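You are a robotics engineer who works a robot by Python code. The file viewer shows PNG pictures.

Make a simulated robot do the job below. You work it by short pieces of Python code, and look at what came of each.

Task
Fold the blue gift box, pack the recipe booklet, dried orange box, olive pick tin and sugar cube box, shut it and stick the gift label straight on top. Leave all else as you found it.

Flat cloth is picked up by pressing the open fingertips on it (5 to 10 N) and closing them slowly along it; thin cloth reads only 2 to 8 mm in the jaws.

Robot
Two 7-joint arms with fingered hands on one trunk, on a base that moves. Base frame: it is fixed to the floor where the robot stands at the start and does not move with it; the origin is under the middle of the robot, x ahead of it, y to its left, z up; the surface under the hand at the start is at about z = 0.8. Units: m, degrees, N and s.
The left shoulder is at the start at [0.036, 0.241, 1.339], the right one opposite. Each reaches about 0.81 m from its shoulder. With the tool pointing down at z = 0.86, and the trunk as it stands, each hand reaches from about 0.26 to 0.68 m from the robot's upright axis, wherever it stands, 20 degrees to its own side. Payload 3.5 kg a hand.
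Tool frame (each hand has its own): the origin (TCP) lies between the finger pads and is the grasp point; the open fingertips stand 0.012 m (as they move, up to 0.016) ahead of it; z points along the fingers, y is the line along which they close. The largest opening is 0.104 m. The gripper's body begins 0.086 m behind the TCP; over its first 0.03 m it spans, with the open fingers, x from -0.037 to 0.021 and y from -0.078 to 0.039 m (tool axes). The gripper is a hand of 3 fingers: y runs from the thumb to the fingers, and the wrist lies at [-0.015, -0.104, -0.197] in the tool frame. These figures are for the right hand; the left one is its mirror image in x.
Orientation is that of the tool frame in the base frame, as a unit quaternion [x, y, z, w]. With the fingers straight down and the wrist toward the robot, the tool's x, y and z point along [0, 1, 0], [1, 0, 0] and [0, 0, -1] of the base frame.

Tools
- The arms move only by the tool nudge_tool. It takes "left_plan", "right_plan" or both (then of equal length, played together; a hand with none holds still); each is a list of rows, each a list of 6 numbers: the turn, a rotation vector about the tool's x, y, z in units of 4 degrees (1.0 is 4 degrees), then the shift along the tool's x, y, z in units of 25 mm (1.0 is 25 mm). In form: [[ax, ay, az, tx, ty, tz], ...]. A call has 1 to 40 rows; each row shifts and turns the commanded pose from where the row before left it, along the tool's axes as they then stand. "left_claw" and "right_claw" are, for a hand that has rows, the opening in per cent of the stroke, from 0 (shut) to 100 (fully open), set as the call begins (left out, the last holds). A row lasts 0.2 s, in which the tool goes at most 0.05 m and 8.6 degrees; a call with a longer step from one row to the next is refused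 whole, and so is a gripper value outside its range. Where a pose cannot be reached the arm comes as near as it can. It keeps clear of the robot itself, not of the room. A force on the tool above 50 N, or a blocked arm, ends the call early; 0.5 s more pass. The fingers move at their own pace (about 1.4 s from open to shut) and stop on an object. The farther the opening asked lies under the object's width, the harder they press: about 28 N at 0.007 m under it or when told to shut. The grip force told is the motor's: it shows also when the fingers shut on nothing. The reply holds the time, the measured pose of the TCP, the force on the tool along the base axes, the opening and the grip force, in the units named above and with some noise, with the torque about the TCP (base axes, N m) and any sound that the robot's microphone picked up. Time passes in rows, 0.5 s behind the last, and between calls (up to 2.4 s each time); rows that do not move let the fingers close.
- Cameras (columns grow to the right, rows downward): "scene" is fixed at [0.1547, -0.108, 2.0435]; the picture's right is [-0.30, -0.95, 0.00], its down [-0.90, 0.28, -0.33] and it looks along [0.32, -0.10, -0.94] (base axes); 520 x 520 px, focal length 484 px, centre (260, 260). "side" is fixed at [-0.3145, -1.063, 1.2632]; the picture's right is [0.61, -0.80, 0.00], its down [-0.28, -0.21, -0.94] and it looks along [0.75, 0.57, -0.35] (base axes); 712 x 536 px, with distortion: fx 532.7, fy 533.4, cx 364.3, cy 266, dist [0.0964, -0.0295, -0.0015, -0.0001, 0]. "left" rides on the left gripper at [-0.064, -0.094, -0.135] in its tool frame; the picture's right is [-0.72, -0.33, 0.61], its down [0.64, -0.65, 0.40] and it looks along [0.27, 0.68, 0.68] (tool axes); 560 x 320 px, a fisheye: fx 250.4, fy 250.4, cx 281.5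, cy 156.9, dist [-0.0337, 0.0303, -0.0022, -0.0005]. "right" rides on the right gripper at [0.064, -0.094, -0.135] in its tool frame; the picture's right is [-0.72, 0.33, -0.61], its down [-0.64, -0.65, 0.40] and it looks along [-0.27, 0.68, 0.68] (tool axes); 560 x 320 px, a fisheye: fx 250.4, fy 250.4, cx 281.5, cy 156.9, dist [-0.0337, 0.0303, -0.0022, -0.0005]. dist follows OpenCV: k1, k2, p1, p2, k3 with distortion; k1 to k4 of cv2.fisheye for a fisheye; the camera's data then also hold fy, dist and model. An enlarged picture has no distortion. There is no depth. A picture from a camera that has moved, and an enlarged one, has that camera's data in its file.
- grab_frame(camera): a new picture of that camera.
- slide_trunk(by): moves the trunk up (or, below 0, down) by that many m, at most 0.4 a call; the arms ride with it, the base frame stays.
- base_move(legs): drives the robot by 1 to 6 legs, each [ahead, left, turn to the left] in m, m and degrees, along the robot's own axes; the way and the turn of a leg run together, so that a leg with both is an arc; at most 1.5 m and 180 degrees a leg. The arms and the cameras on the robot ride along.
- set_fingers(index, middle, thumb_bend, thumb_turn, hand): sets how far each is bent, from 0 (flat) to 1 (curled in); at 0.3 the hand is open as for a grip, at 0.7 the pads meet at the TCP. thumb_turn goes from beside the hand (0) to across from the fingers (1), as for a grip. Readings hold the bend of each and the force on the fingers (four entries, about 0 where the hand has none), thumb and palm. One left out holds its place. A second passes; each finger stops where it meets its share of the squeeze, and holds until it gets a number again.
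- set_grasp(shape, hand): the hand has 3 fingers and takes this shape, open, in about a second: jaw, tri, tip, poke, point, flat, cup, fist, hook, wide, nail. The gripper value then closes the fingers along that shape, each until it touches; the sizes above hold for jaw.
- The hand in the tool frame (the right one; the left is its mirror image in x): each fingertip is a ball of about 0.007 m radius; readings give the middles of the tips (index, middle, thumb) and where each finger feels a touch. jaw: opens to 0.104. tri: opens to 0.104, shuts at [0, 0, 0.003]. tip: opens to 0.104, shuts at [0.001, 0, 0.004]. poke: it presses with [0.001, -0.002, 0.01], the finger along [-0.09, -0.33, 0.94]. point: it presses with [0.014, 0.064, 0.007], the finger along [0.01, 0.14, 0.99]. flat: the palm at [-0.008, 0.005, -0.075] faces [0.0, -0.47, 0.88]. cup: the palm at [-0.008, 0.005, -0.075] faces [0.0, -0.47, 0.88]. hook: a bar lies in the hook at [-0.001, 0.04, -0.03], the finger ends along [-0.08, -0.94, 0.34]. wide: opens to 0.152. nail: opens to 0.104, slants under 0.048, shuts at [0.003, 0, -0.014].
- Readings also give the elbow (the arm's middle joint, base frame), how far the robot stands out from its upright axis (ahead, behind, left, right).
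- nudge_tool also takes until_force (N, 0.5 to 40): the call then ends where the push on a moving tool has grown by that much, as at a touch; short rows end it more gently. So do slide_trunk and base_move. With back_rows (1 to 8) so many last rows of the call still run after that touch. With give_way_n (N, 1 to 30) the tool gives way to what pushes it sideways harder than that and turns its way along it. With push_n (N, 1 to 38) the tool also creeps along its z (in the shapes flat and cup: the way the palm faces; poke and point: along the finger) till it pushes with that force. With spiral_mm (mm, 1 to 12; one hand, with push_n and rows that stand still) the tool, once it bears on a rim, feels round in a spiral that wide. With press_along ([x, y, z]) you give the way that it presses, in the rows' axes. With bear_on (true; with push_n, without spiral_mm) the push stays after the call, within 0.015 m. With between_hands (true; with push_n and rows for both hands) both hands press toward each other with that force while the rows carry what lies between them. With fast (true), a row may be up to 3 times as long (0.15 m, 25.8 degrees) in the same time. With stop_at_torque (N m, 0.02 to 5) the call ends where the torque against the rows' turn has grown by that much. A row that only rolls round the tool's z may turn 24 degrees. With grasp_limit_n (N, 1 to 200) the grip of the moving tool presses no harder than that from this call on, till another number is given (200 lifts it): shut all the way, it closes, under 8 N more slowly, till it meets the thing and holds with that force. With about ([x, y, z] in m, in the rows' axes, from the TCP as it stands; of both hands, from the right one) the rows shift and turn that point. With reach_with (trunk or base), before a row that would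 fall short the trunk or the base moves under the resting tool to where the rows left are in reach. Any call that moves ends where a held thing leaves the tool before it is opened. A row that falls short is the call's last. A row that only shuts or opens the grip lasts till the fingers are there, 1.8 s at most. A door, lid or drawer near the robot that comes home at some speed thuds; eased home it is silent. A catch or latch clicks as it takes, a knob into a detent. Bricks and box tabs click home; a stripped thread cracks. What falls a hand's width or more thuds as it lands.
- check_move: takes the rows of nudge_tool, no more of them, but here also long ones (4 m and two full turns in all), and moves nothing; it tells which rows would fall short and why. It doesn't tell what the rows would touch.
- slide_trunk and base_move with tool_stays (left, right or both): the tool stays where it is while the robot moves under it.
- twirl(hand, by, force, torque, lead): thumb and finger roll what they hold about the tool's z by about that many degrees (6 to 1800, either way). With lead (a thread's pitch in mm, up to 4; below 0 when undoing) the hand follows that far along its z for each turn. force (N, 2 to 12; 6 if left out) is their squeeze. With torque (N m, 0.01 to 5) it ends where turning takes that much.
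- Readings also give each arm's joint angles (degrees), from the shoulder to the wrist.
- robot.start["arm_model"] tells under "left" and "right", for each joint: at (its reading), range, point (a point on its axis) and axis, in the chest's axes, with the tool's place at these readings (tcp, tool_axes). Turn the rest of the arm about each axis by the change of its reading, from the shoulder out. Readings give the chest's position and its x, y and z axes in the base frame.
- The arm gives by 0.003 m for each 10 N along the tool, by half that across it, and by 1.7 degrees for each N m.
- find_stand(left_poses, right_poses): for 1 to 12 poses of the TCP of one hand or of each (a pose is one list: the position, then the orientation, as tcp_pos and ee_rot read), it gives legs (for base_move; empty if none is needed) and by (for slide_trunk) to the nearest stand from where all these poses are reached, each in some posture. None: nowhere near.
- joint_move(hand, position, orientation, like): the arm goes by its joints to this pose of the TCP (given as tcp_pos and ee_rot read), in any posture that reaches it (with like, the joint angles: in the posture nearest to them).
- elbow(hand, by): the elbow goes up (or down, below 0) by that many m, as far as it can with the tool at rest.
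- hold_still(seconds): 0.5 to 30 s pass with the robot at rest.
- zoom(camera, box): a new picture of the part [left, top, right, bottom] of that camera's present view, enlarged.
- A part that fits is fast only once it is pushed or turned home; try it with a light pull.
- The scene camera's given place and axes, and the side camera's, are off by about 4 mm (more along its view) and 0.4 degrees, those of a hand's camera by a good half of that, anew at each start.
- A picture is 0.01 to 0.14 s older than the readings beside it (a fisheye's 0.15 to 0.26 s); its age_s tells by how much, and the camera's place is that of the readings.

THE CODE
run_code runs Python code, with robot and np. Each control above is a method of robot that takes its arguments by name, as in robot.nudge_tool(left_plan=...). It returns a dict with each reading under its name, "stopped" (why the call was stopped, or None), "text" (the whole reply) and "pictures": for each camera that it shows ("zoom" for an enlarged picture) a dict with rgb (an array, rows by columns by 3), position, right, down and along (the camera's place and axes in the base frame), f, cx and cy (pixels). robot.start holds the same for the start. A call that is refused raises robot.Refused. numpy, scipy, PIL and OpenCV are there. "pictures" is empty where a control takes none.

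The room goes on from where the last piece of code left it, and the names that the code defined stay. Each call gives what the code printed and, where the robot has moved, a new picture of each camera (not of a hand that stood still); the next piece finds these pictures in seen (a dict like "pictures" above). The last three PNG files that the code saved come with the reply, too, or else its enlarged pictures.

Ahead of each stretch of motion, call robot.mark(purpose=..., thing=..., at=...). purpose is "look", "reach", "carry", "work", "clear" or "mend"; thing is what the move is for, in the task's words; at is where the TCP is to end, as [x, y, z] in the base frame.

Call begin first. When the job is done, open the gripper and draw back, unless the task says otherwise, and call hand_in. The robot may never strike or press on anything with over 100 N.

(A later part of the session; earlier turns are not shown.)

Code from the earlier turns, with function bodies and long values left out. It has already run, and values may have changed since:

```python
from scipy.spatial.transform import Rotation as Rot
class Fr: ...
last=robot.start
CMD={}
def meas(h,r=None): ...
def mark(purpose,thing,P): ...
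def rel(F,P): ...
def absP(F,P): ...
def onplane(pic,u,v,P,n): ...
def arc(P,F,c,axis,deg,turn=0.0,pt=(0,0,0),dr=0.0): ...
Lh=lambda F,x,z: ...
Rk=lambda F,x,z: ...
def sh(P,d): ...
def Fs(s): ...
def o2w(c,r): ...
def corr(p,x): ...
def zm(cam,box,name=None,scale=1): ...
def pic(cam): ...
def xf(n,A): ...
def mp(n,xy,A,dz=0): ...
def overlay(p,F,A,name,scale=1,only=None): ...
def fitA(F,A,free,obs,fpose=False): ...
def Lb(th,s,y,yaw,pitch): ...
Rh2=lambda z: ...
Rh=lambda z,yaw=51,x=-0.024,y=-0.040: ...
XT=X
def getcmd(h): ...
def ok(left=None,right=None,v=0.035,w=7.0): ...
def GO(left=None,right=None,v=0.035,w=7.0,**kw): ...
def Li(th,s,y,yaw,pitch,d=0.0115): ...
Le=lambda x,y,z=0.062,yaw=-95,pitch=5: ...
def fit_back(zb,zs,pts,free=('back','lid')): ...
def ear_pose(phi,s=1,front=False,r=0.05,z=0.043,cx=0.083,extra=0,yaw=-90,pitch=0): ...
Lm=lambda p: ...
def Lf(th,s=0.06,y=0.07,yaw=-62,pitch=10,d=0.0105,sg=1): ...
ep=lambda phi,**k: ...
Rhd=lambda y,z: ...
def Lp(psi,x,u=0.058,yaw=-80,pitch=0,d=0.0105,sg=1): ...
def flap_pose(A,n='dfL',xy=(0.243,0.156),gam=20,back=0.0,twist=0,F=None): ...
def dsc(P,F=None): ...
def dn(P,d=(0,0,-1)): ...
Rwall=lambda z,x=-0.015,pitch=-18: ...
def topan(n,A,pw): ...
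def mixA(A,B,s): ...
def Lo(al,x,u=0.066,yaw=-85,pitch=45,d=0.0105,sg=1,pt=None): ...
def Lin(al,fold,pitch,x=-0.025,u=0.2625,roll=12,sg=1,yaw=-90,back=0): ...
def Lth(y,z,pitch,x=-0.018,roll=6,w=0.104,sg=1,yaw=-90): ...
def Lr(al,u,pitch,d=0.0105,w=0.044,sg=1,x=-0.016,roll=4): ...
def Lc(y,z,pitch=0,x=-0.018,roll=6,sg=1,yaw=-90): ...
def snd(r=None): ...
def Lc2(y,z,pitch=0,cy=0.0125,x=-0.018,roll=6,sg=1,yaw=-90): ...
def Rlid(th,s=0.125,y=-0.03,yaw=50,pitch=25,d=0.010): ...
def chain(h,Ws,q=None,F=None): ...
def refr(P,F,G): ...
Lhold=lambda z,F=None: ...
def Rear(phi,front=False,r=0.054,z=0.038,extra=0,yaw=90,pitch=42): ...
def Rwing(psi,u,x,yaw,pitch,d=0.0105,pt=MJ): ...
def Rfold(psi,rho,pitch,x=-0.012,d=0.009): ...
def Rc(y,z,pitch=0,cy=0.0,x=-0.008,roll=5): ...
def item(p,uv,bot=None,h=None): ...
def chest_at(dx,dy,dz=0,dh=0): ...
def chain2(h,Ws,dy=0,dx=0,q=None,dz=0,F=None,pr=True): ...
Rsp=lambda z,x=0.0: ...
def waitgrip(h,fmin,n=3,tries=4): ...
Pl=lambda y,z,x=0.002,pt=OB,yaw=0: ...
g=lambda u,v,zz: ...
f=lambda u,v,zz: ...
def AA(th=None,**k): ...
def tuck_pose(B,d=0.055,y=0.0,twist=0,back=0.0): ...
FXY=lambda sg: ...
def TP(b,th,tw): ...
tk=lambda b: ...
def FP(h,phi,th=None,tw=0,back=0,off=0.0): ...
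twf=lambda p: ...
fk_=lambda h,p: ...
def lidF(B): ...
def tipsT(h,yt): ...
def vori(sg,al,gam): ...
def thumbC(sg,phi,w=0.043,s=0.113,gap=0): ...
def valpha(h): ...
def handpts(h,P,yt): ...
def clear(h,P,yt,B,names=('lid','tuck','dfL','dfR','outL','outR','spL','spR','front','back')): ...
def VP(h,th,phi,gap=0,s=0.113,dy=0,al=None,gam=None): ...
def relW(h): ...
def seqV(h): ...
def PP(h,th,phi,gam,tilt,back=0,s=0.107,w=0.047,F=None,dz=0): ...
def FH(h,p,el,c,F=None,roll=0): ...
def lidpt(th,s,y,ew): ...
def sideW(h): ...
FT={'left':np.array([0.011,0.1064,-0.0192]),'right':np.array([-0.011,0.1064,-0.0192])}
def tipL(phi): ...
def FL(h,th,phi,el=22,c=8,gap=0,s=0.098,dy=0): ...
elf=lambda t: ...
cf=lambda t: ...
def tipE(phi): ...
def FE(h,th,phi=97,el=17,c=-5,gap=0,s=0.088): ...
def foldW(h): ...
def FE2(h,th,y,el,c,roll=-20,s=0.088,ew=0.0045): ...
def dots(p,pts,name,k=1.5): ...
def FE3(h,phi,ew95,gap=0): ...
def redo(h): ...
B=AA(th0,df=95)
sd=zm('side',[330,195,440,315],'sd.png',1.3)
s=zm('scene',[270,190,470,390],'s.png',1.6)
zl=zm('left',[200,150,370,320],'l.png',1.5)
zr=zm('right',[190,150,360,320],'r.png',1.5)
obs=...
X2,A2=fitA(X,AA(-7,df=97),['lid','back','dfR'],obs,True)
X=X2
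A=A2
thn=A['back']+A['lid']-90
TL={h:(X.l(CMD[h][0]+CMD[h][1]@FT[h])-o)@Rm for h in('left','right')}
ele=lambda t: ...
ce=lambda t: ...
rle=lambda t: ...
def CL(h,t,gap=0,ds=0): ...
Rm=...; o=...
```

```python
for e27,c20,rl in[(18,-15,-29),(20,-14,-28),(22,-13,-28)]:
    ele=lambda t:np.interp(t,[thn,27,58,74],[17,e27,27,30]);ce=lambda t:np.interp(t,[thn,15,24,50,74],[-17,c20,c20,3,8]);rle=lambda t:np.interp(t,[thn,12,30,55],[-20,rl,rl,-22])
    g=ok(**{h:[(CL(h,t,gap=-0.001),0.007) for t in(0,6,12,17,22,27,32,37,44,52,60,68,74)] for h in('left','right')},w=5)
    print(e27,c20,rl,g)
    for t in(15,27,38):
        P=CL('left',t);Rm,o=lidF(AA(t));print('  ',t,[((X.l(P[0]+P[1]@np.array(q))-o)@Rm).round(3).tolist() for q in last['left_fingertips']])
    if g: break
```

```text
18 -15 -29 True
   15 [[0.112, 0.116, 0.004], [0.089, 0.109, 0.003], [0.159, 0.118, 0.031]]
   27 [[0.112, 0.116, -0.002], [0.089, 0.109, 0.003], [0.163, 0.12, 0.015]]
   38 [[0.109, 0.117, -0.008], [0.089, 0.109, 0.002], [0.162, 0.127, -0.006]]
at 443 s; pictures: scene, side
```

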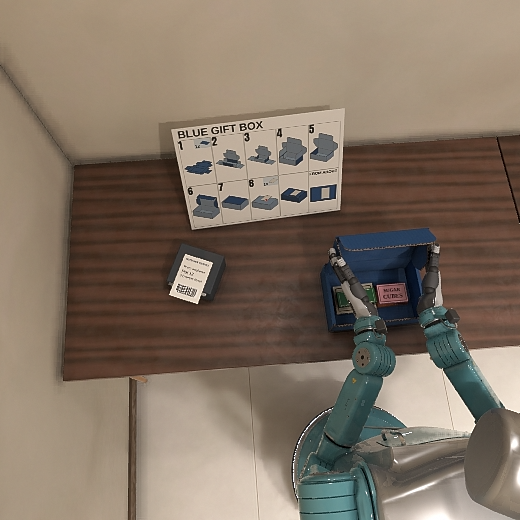

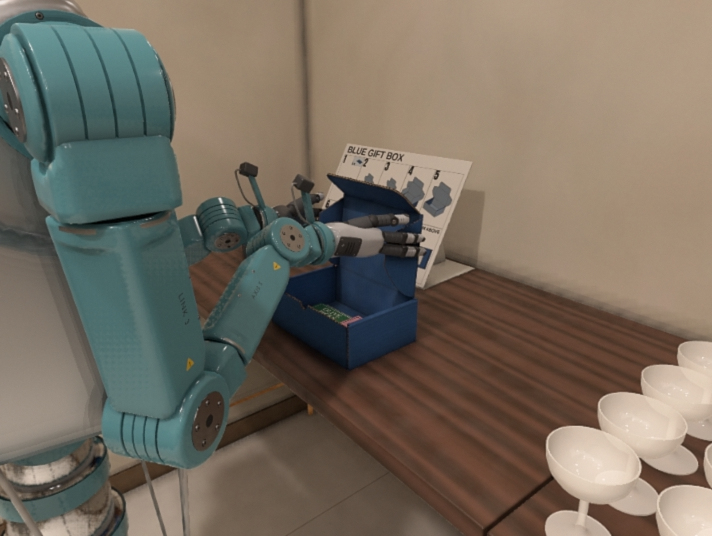

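```python
mark('work','lid of the gift box',CL('left',72))
r=GO(**{h:[(CL(h,t,gap=-0.001),0.007) for t in(0,6,12,17,21,25)] for h in('left','right')},w=5,hold=1)
B=AA(25)
s=zm('scene',[270,190,470,390]);overlay(s,X,B,'s.png',1.6,only=['lid','tuck','dfL','dfR','front','spL','spR'])
sd=zm('side',[300,205,440,365]);overlay(sd,X,B,'sd.png',1.3,only=['lid','tuck','dfR','spR'])
zr=zm('right',[200,170,350,320],'r.png',1.5)
```

```text
t 445.4 stopped: None []
  l p [-0.0167  0.0363  0.2215] ypr [  45.1  -25.7 -102.5] err [0.4 2.3 0.6] F [-0.2  9.3  2.5] w 0.0 g 0.1 ff [0.0, 9.1, 0.1, 0.0, 0.0, 0.0] q [-9, -1, -30, 124, -49, -35, 155]
     tips [[0.0274, 0.119, 0.1854], [0.0354, 0.1114, 0.1644], [-0.0105, 0.1204, 0.2235]] [('left_touch', [None, [0.011, 0.1032, -0.0155], None])]
  r p [-0.0149 -0.0379  0.2214] ypr [-44.9 -25.6 102.5] err [-0.2 -3.9 -1. ] F [ 1.  -7.9  1.9] w 0.0 g 0.1 ff [0.0, 8.2, 0.0, 0.0, 0.0, 0.0] q [-4, 0, -35, 120, -47, -36, 155]
     tips [[0.0305, -0.1184, 0.1865], [0.0371, -0.1136, 0.1637], [-0.008, -0.1212, 0.2226]] [('right_touch', [None, [-0.0112, 0.1016, -0.0184], None])]
at 445 s; pictures: scene, right, left, side, s.png, sd.png, r.png
```

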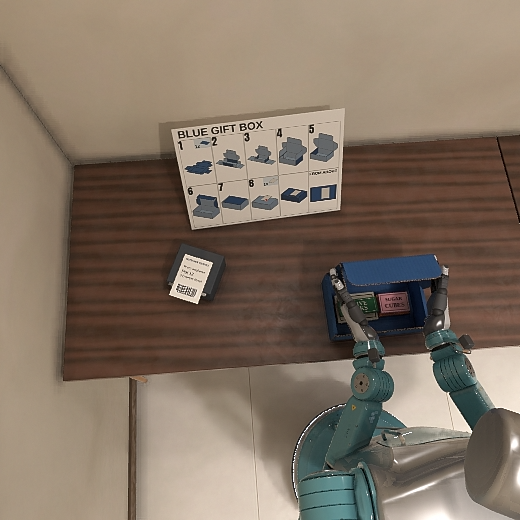

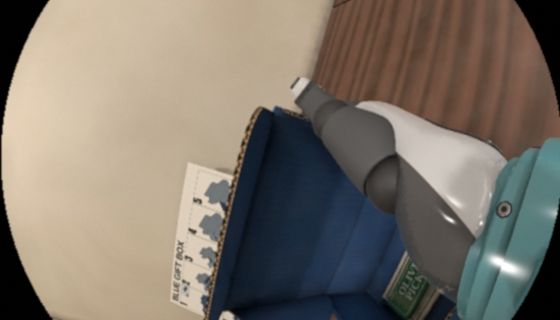

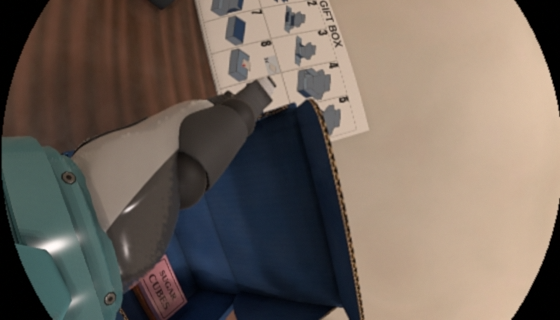

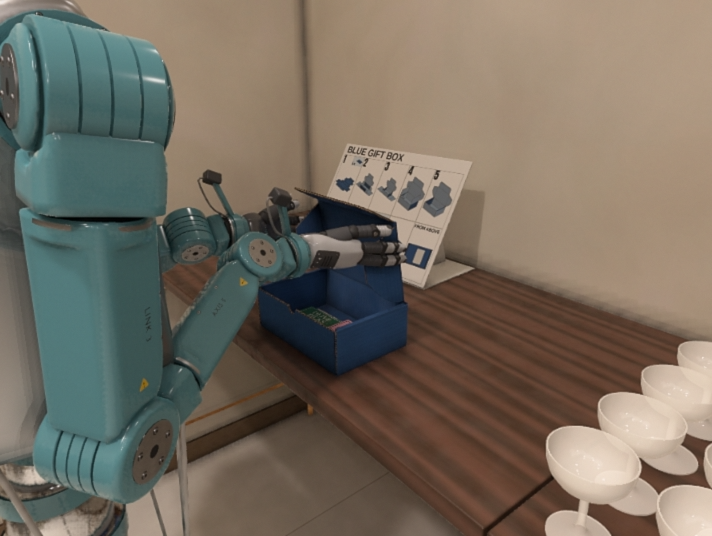

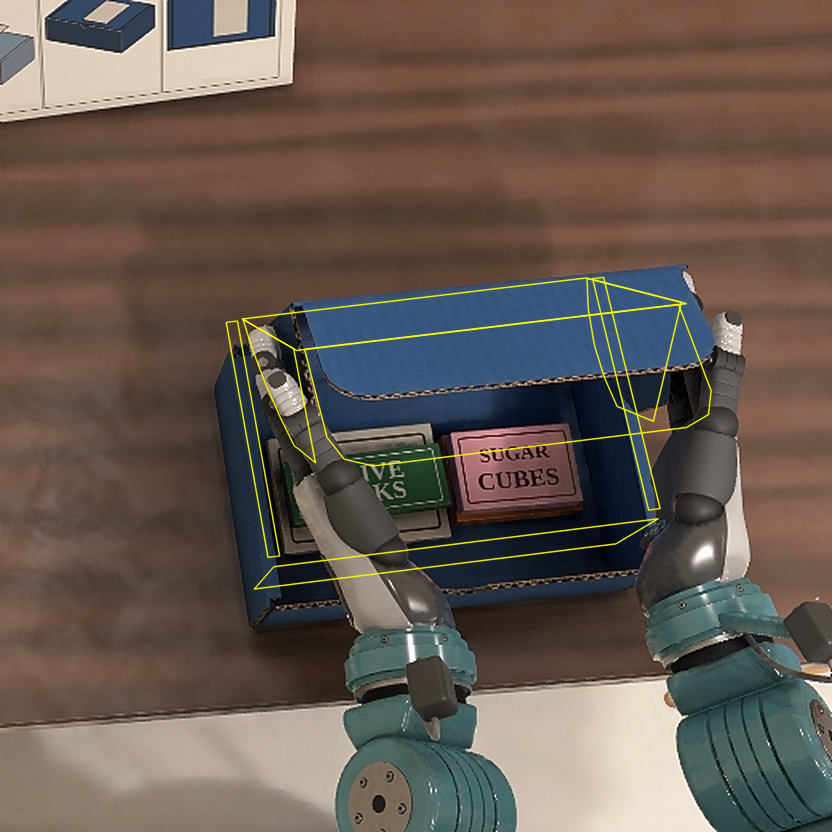

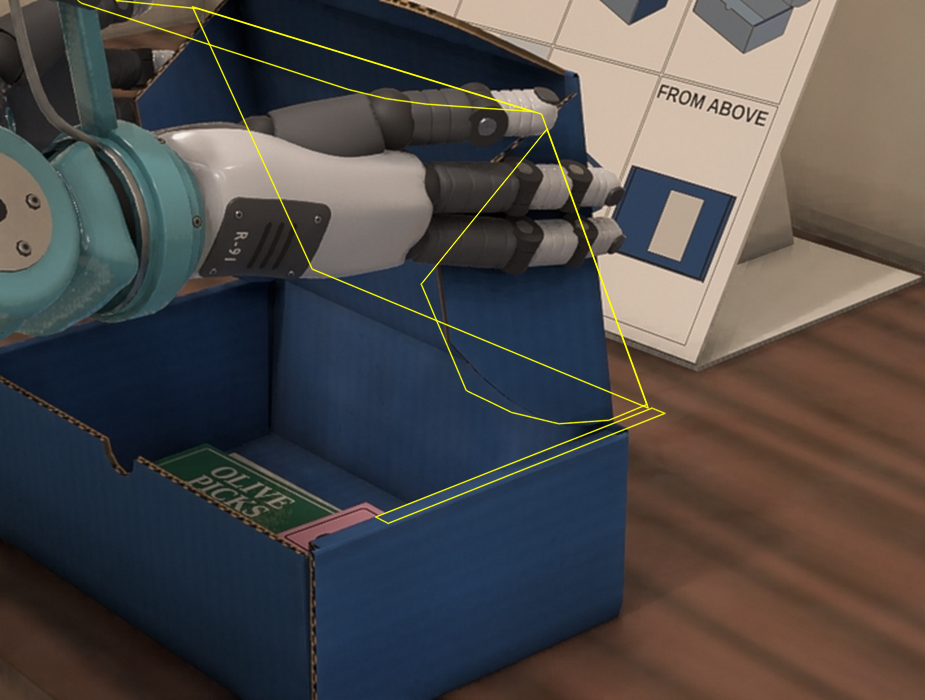

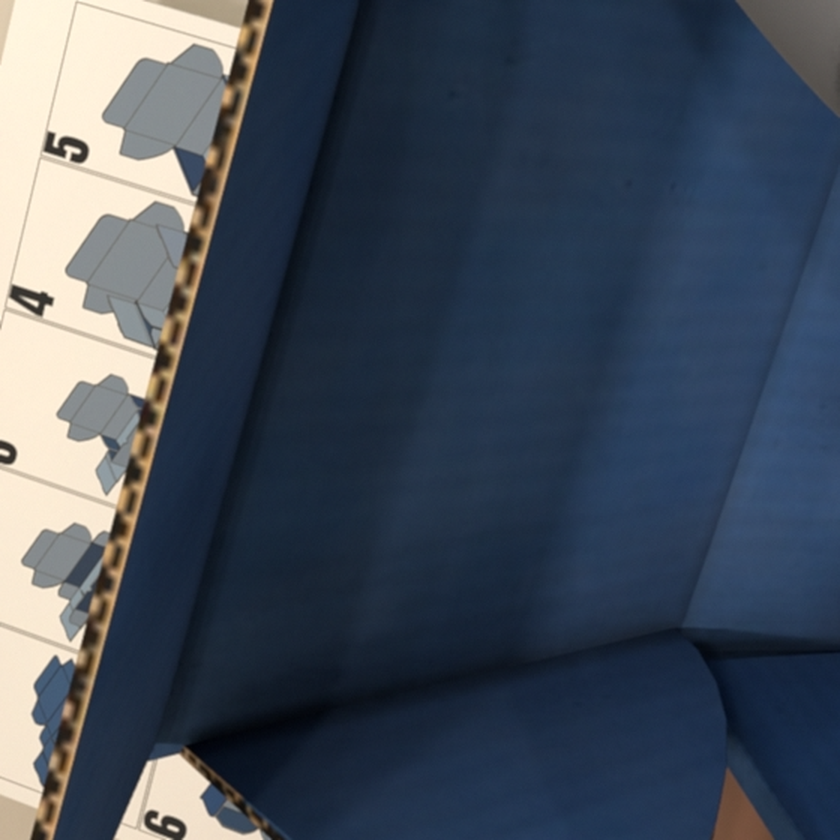

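```python
a=zm('side',[375,280,420,325],'a.png',1.2)
b=zm('side',[305,250,350,295],'b.png',1.2)
c=zm('right',[300,275,350,320],'c.png',1.3)
obs=[(s,1.6,'front',(-0.158,0.1165),(276,608)),(s,1.6,'front',(-0.078,0.1165),(252,630)),(s,1.6,'lid',(0.309,0.1085),(294,309)),(s,1.6,'lid',(0.309,-0.1085),(684,272)),(s,1.6,'outL',(0.079,0.119),(215,395)),
(sd,1.3,'front',(-0.158,-0.1165),(309,554)),(sd,1.3,'outR',(0.079,-0.119),(621,612)),(sd,1.3,'lid',(0.309,-0.1085),(573,77)),(sd,1.3,'dfR',(0.223,-0.179),(449,342)),(sd,1.3,'lid',(0.157,-0.1085),(606,416)),
(zr,1.5,'dfL',(0.302,0.1085),(188,748)),(zr,1.5,'lid',(0.157,0.1085),(683,628))]
X2,A2=fitA(Fr(*X.w([-0.022,0,0])[:2],X.deg),AA(9),['lid','back','dfR'],obs,True);print(A2['back']+A2['lid']-90,XT.l(X2.w([0,0,0])))
Rm,o=lidF(A2);print(o)
for h in('left','right'):
    P,R=meas(h);print(((X2.l(P+R@np.array(last[h+'_touch'][1]))-o)@Rm).round(4),X2.R.T@np.array(last[h+'_torque']))
```

```text
{'lid': np.float64(10.2), 'back': np.float64(89.1), 'dfR': np.float64(94.8)} [-5.4  0.9 -0.6] res mm [1.7 3.8 2.1 1.6 2.5 1.9 2.1 1.6 1.5 3.2 6.4 4.8]
9.26249131180468 [0.08444123 0.13818564 0.        ]
[0.07922565 0.         0.08099049]
[0.0848 0.1066 0.0037] [ 0.68620209 -0.11885577  0.51      ]
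[ 0.0846 -0.1093  0.0026] [-0.56513222 -0.18337276 -0.34      ]
at 445 s; pictures: a.png, b.png, c.png
```

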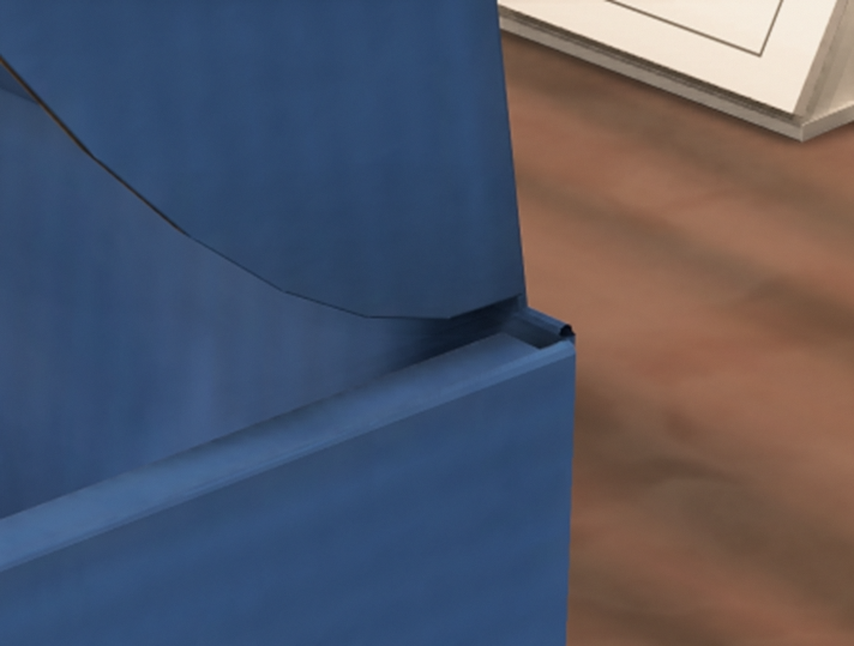

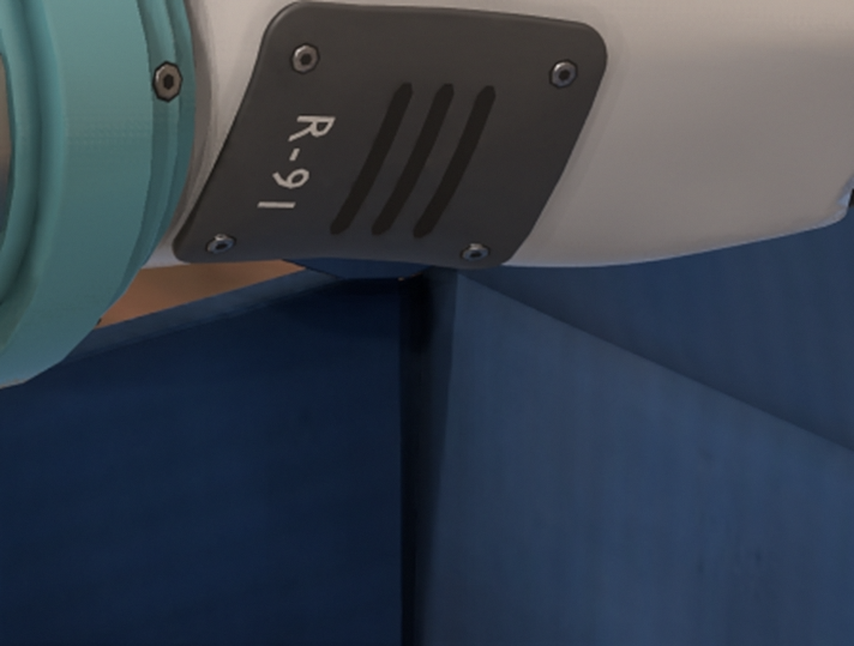

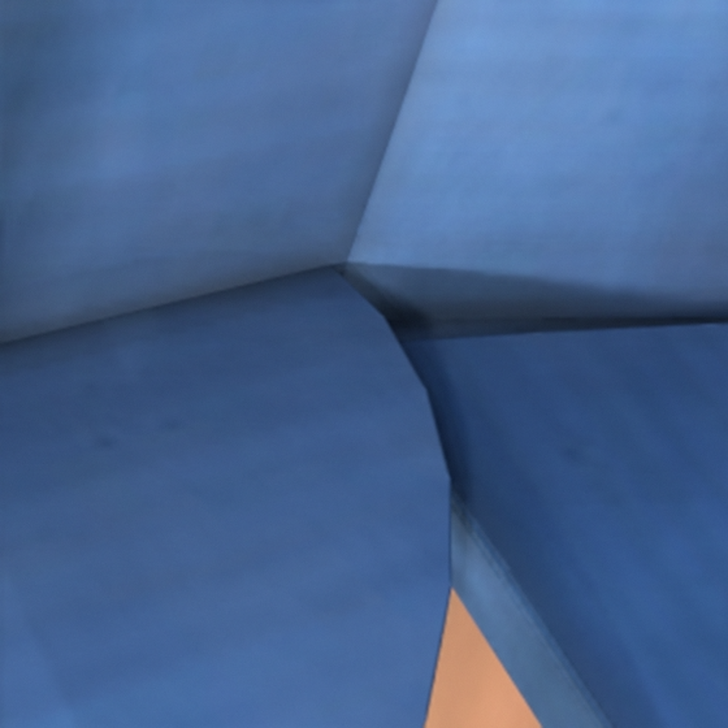

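```python
Xold=X;X=X2;FR=X;A=A2;A['dfL']=A['dfR'];thn=A['back']+A['lid']-90
Rm,o=lidF(A)
TL={h:(X.l(CMD[h][0]+CMD[h][1]@FT[h])-o)@Rm for h in('left','right')};print(TL)
e0,c0_,r0=ele(25),ce(25),rle(25);print(e0,c0_,r0)
DY={'left':0.6,'right':-0.6}
def CL(h,t,gap=0,ds=0):
    sg=1 if h=='left' else -1
    p=lidpt(t,TL[h][0]+ds,TL[h][1]+sg*gap,TL[h][2]);p[1]*=sg
    return FH(h,p,ele(t),ce(t)-DY[h]*np.interp(t,[thn,30],[1,0]),roll=rle(t))
dsf=lambda t:np.interp(t,[thn,15,45,72],[0,-0.0015,0,0.003])
for e20,c18 in[(19,-11),(22,-9),(26,-8)]:
    ele=lambda t:np.interp(t,[thn,20,72],[e0,e20,30]);ce=lambda t:np.interp(t,[thn,18,40,72],[c0_,c18,5,12]);rle=lambda t:np.interp(t,[thn,20,45],[r0,-26,-20])
    g=ok(**{h:[(CL(h,t,ds=dsf(t)),0.006) for t in(13,17,21,25,30,35,42,50,58,65,72)] for h in('left','right')},w=5)
    print(e20,c18,g)
    if g: break
for h in('left','right'):
    P=CL(h,thn);print(np.linalg.norm(P[0]-CMD[h][0]),np.degrees(Rot.from_matrix(P[1].T@CMD[h][1]).magnitude()))
for t in(15,27,38,72):
    P=CL('left',t);Rm,o=lidF(AA(t));print('  ',t,[((X.l(P[0]+P[1]@np.array(q))-o)@Rm).round(3).tolist() for q in last['left_fingertips']],X.l(P[0]+P[1]@FT['left']).round(3))
```

```text
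{'left': array([0.0803793 , 0.10619637, 0.00424252]), 'right': array([ 0.08107901, -0.10674863, -0.00055867])}
17.887244593637266 -14.307692307692308 -29.0
19 -11 True
0.000343339905794964 0.1939101990323426
0.00025249192395852404 0.19391019906467993
   15 [[0.105, 0.115, 0.005], [0.083, 0.106, 0.003], [0.152, 0.118, 0.03]] [0.054 0.106 0.158]
   27 [[0.103, 0.115, -0.003], [0.082, 0.106, 0.003], [0.155, 0.124, 0.01]] [0.039 0.106 0.151]
   38 [[0.1, 0.116, -0.009], [0.082, 0.106, 0.002], [0.152, 0.13, -0.01]] [0.026 0.106 0.142]
   72 [[0.085, 0.117, -0.019], [0.08, 0.106, 0.002], [0.121, 0.137, -0.053]] [0.001 0.106 0.102]
at 445 s; pictures: scene, side
```

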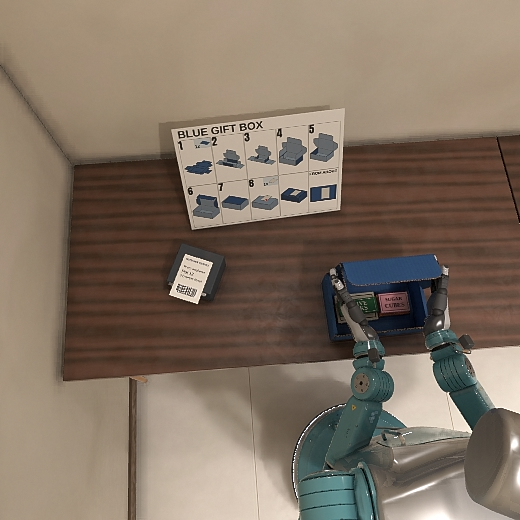

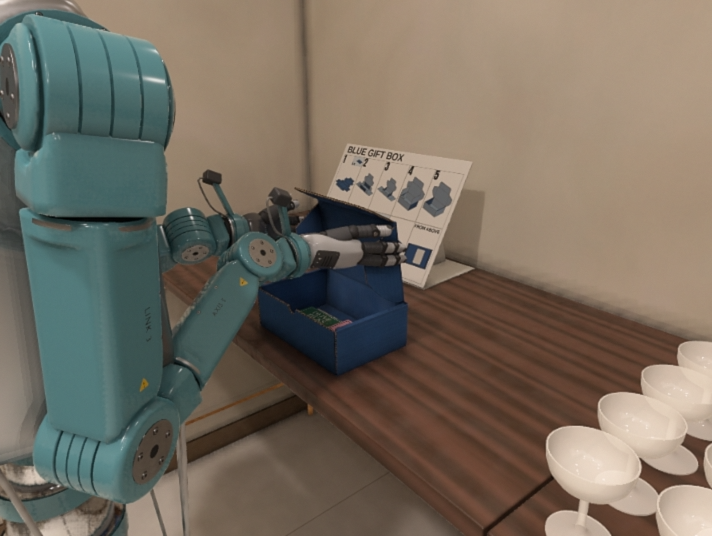

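```python
r=GO(**{h:[(CL(h,t,ds=dsf(t)),0.006) for t in(13,17,21,25,29,33)] for h in('left','right')},w=5,hold=1)
B=AA(33,df=92)
s=zm('scene',[270,190,470,390]);overlay(s,X,B,'s.png',1.6,only=['lid','tuck','dfL','dfR','front','spL','spR'])
sd=zm('side',[290,205,430,365]);overlay(sd,X,B,'sd.png',1.3,only=['lid','tuck','dfR','spR'])
zr=zm('right',[200,170,350,320],'r.png',1.5)
```

```text
t 447.7 stopped: None []
  l p [-0.0317  0.0517  0.2094] ypr [ 31.7 -28.9 -98.5] err [ 1.5  3.  -1.2] F [-0.7  7.6  1.6] w 0.0 g 0.0 ff [0.1, 7.5, 0.0, 0.1, 0.0, 0.0] q [-9, 22, -31, 134, -23, -36, 150]
     tips [[0.0295, 0.1208, 0.1699], [0.032, 0.1118, 0.1452], [-0.0036, 0.1312, 0.211]] [('left_touch', [None, [0.0137, 0.1052, -0.0161], None])]
  r p [-0.0282 -0.0532  0.2137] ypr [-31.2 -28.6  98.6] err [ 1.4 -3.9 -0.1] F [ 2.7 -7.8  3.1] w 0.0959 g 0.1 ff [0.1, 8.0, 0.0, 0.1, 0.0, 0.1] q [-3, 20, -36, 131, -21, -38, 148]
     tips [[0.0335, -0.1212, 0.1737], [0.0368, -0.1131, 0.1507], [0.0009, -0.1316, 0.2148]] [('right_touch', [None, [-0.0147, 0.1029, -0.0169], None])]
at 448 s; pictures: scene, right, left, side, s.png, sd.png, r.png
```

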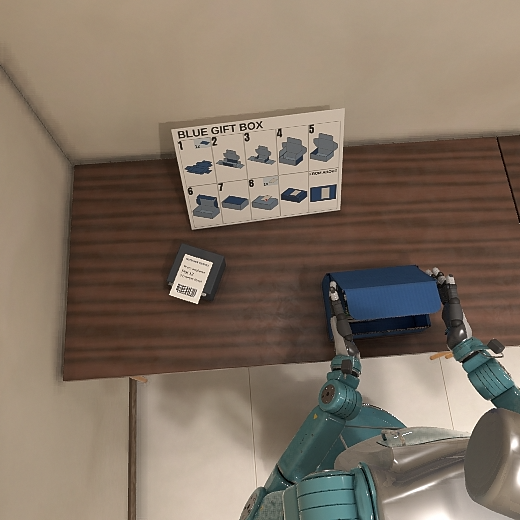

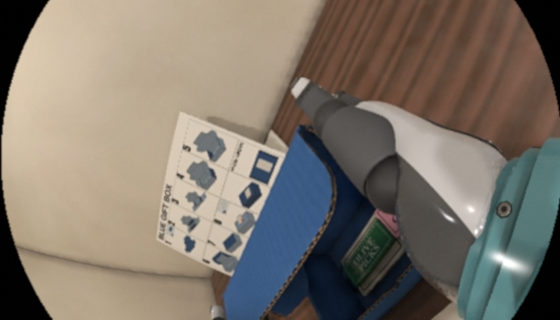

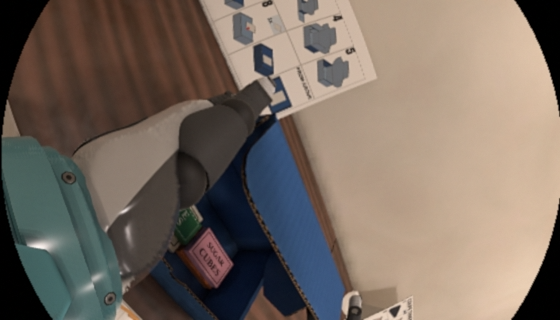

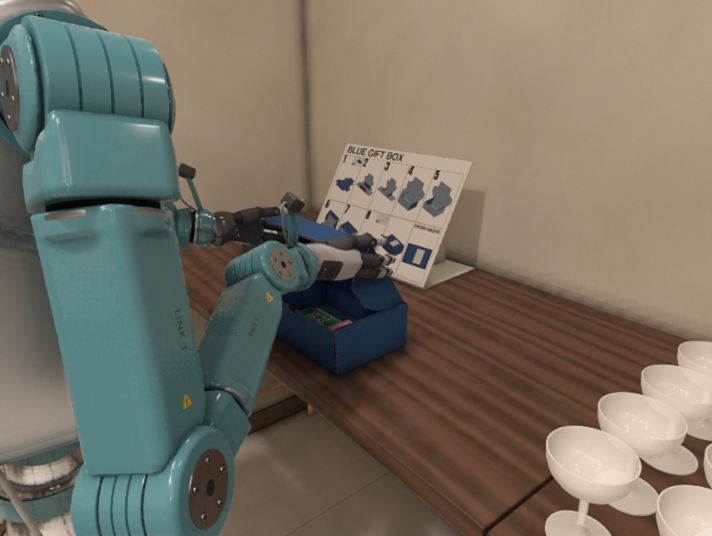

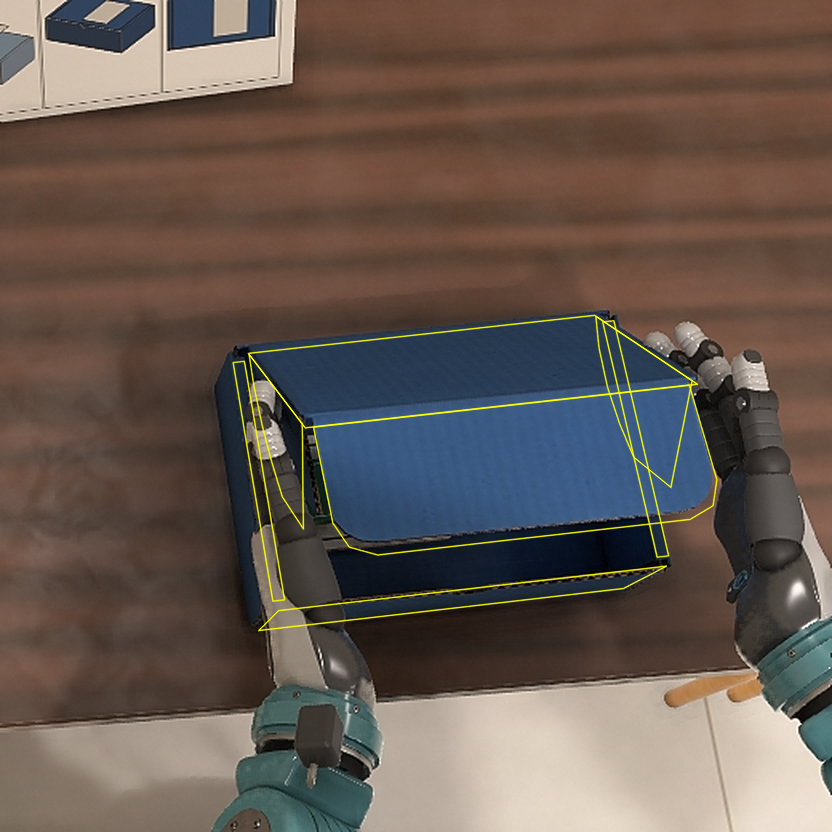

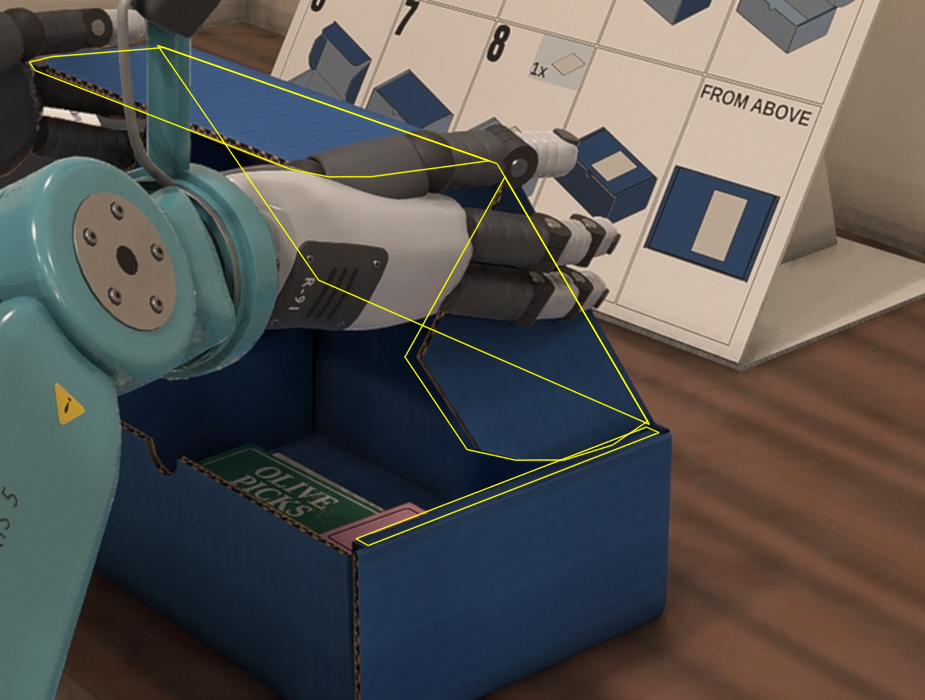

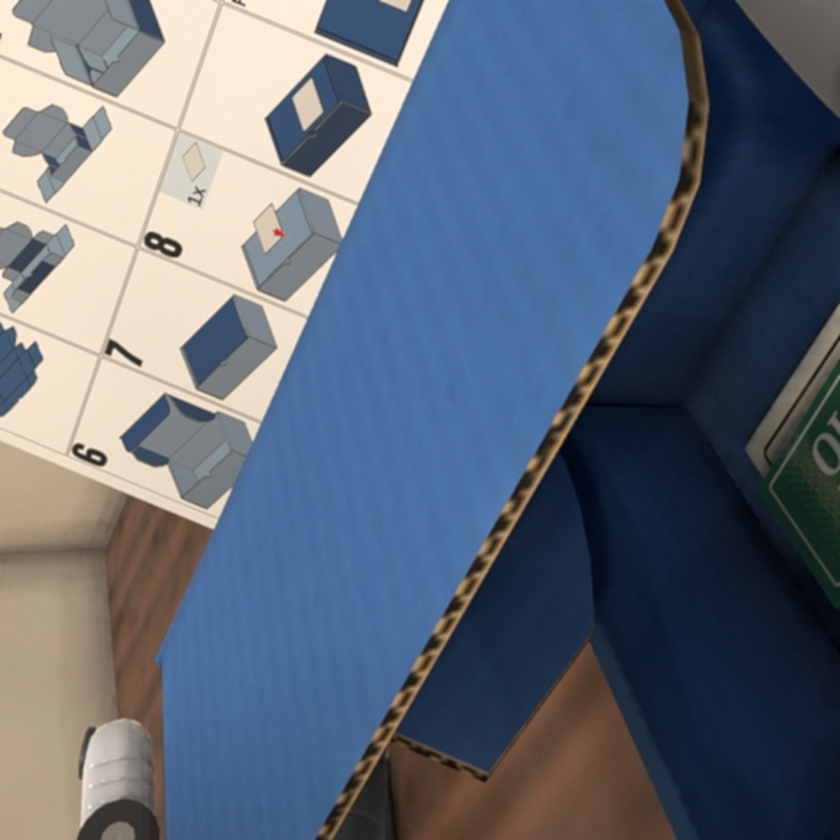

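```python
a=zm('side',[350,278,410,338],'a.png',1.3)
b=zm('left',[235,245,310,320],'b.png',1.5)
```

```text
at 448 s; pictures: a.png, b.png
```

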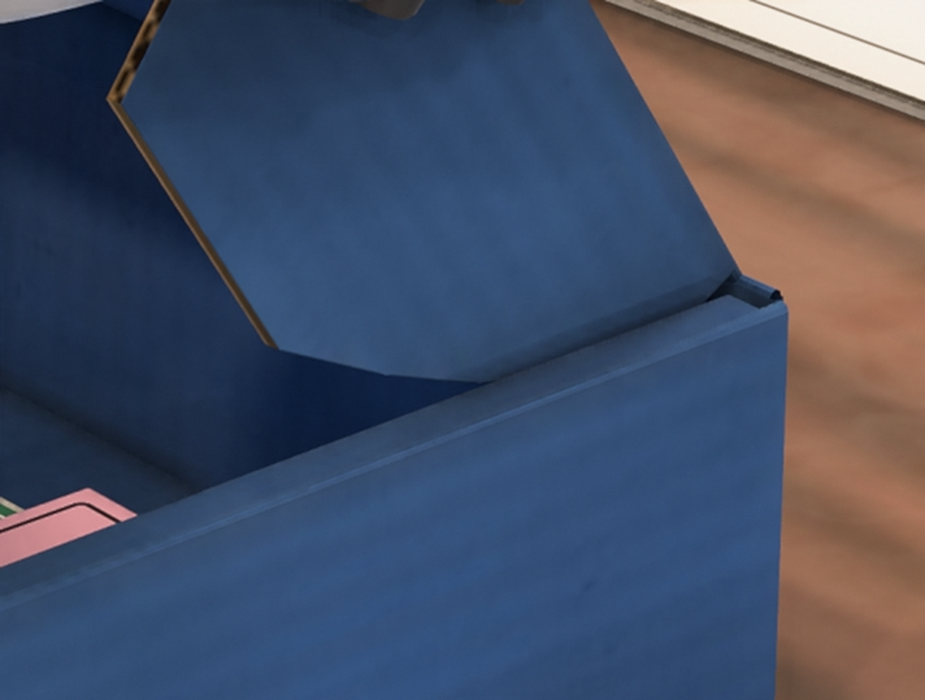

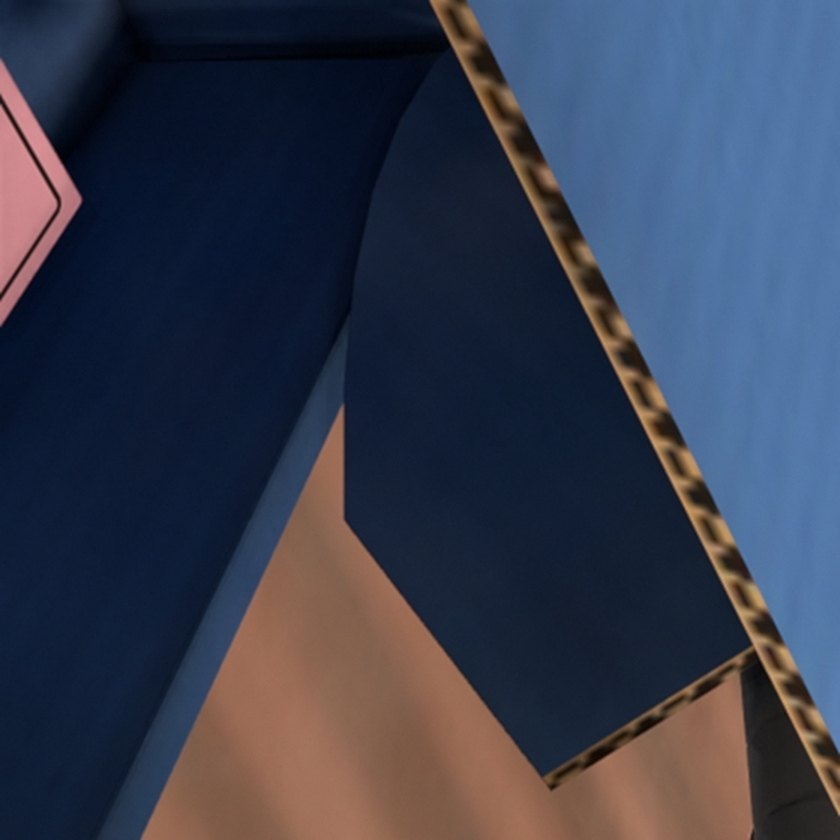

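```python
r=GO(**{h:[(CL(h,t,ds=dsf(t)),0.006) for t in(37,41,45,49)] for h in('left','right')},w=5)
B=AA(49,df=90)
sd=zm('side',[290,205,430,365]);overlay(sd,X,B,'sd.png',1.3,only=['lid','tuck','dfR','spR'])
s=zm('scene',[270,190,470,390]);overlay(s,X,B,'s.png',1.6,only=['lid','tuck','front','spL','spR'])
```

```text
t 449.1 stopped: None []
  l p [-0.0524  0.0604  0.1987] ypr [ 25.2 -32.  -96.8] err [ 0.9  2.5 -1. ] F [-1.4  7.1  1.5] w 0.0 g 0.0 ff [0.0, 7.4, 0.1, 0.0, 0.0, 0.1] q [-10, 31, -29, 136, -10, -33, 148]
     tips [[0.0146, 0.1211, 0.1551], [0.0149, 0.1119, 0.1319], [-0.0144, 0.1356, 0.198]] [('left_touch', [None, [0.0119, 0.1043, -0.0142], None])]
  r p [-0.0493 -0.0612  0.2038] ypr [-24.6 -31.2  97. ] err [ 1.4 -2.8 -0. ] F [ 1.6 -6.3  3. ] w 0.0959 g 0.1 ff [0.0, 7.3, 0.1, 0.0, 0.1, 0.0] q [-2, 30, -36, 134, -10, -35, 149]
     tips [[0.0183, -0.121, 0.1604], [0.0196, -0.1122, 0.1382], [-0.0105, -0.1353, 0.2031]] [('right_touch', [None, [-0.0142, 0.1042, -0.0165], None])]
at 449 s; pictures: scene, right, left, side, sd.png, s.png
```

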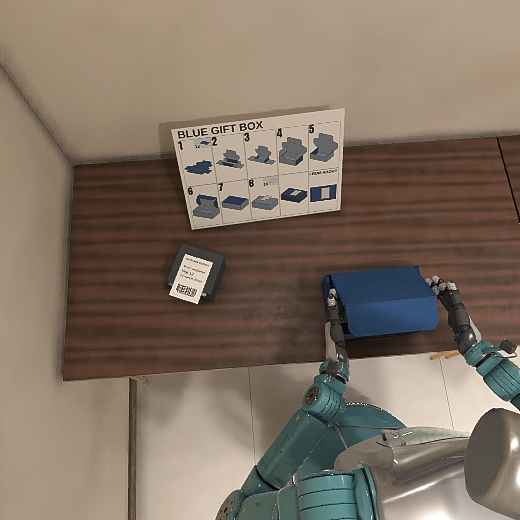

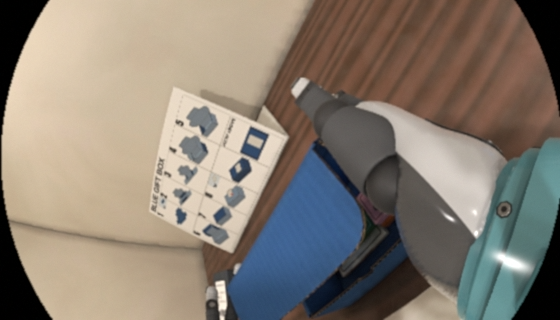

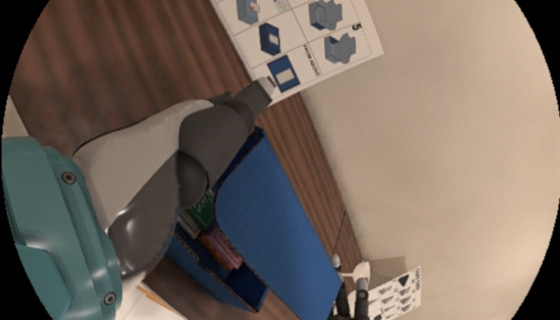

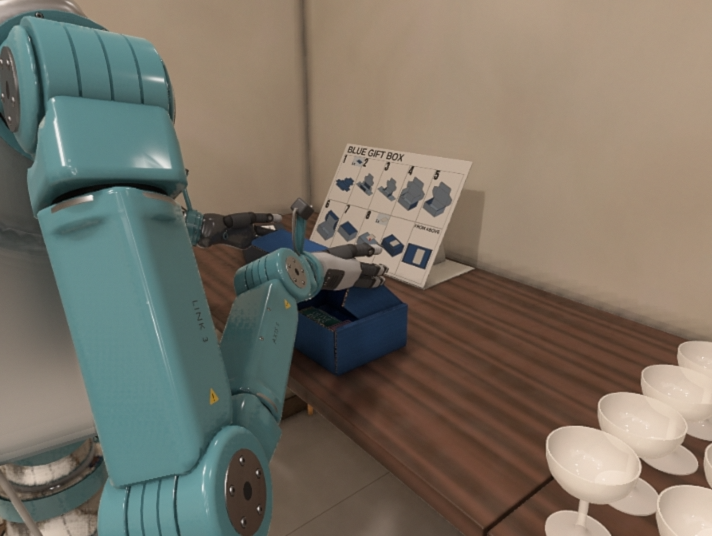

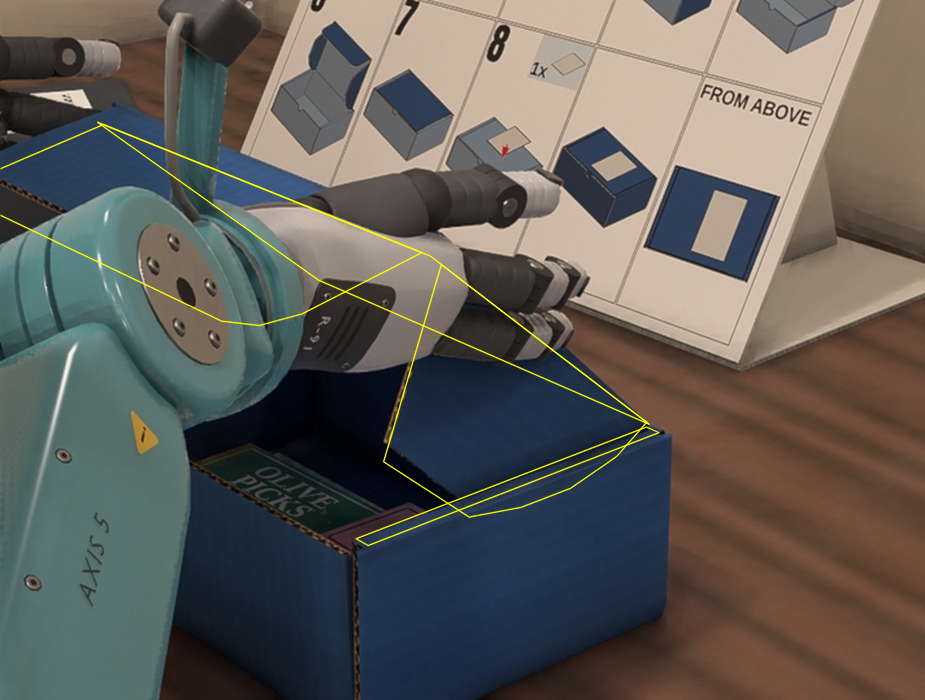

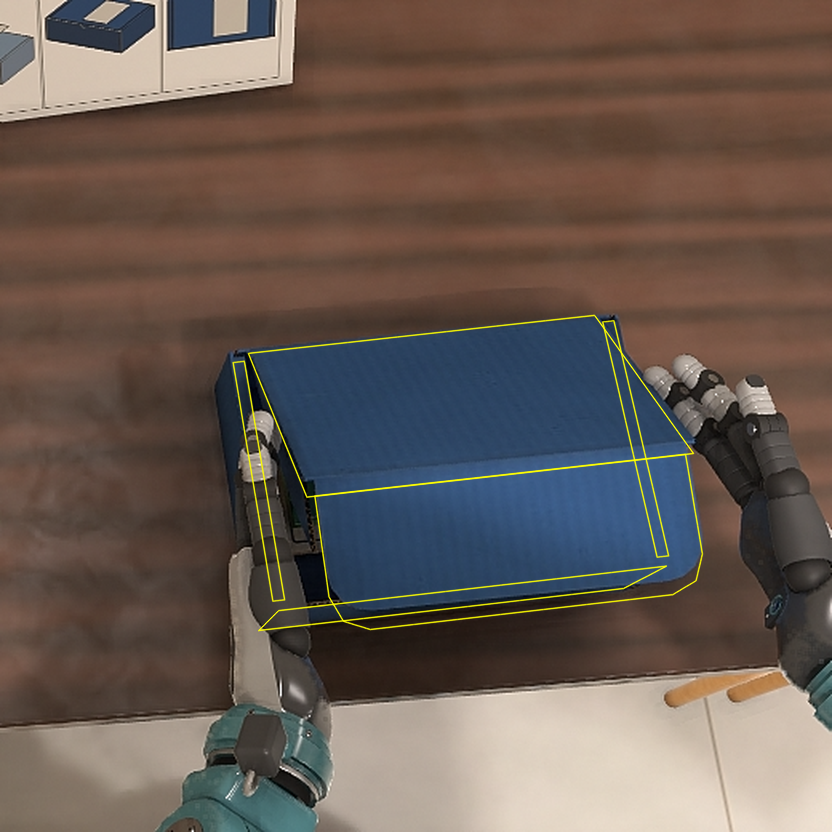

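```python
r=GO(**{h:[(CL(h,t,ds=0.001),0.007) for t in(55,61,67,73)] for h in('left','right')},w=5)
B=AA(69,df=90)
sd=zm('side',[280,225,420,385]);overlay(sd,X,B,'sd.png',1.3,only=['lid','tuck','dfR','spR'])
s=zm('scene',[270,210,470,410]);overlay(s,X,B,'s.png',1.6,only=['lid','tuck','front','spL','spR'])
```

```text
t 450.3 stopped: None []
  l p [-0.0649  0.0692  0.1733] ypr [ 20.2 -37.6 -97. ] err [ 1.   3.1 -3.9] F [-0.2  7.8  0.5] w 0.0 g 0.1 ff [0.1, 7.3, 0.1, 0.1, 0.0, 0.0] q [-11, 38, -28, 134, 1, -27, 147]
     tips [[0.0028, 0.1222, 0.1214], [0.0002, 0.1112, 0.0969], [-0.0208, 0.1407, 0.1661]] [('left_touch', [None, [0.0126, 0.104, -0.0149], None])]
  r p [-0.0627 -0.0705  0.1807] ypr [-19.8 -37.   97.4] err [ 2.4 -3.9 -1.3] F [-0.7 -7.2  5. ] w 0.0959 g 0.0 ff [0.0, 7.8, 0.0, 0.0, 0.0, 0.0] q [-3, 36, -35, 132, 0, -30, 148]
     tips [[0.0052, -0.1227, 0.1287], [0.0029, -0.1115, 0.1063], [-0.0184, -0.1411, 0.1731]] [('right_touch', [None, [-0.0145, 0.1043, -0.0152], None])]
at 450 s; pictures: scene, right, left, side, sd.png, s.png
```

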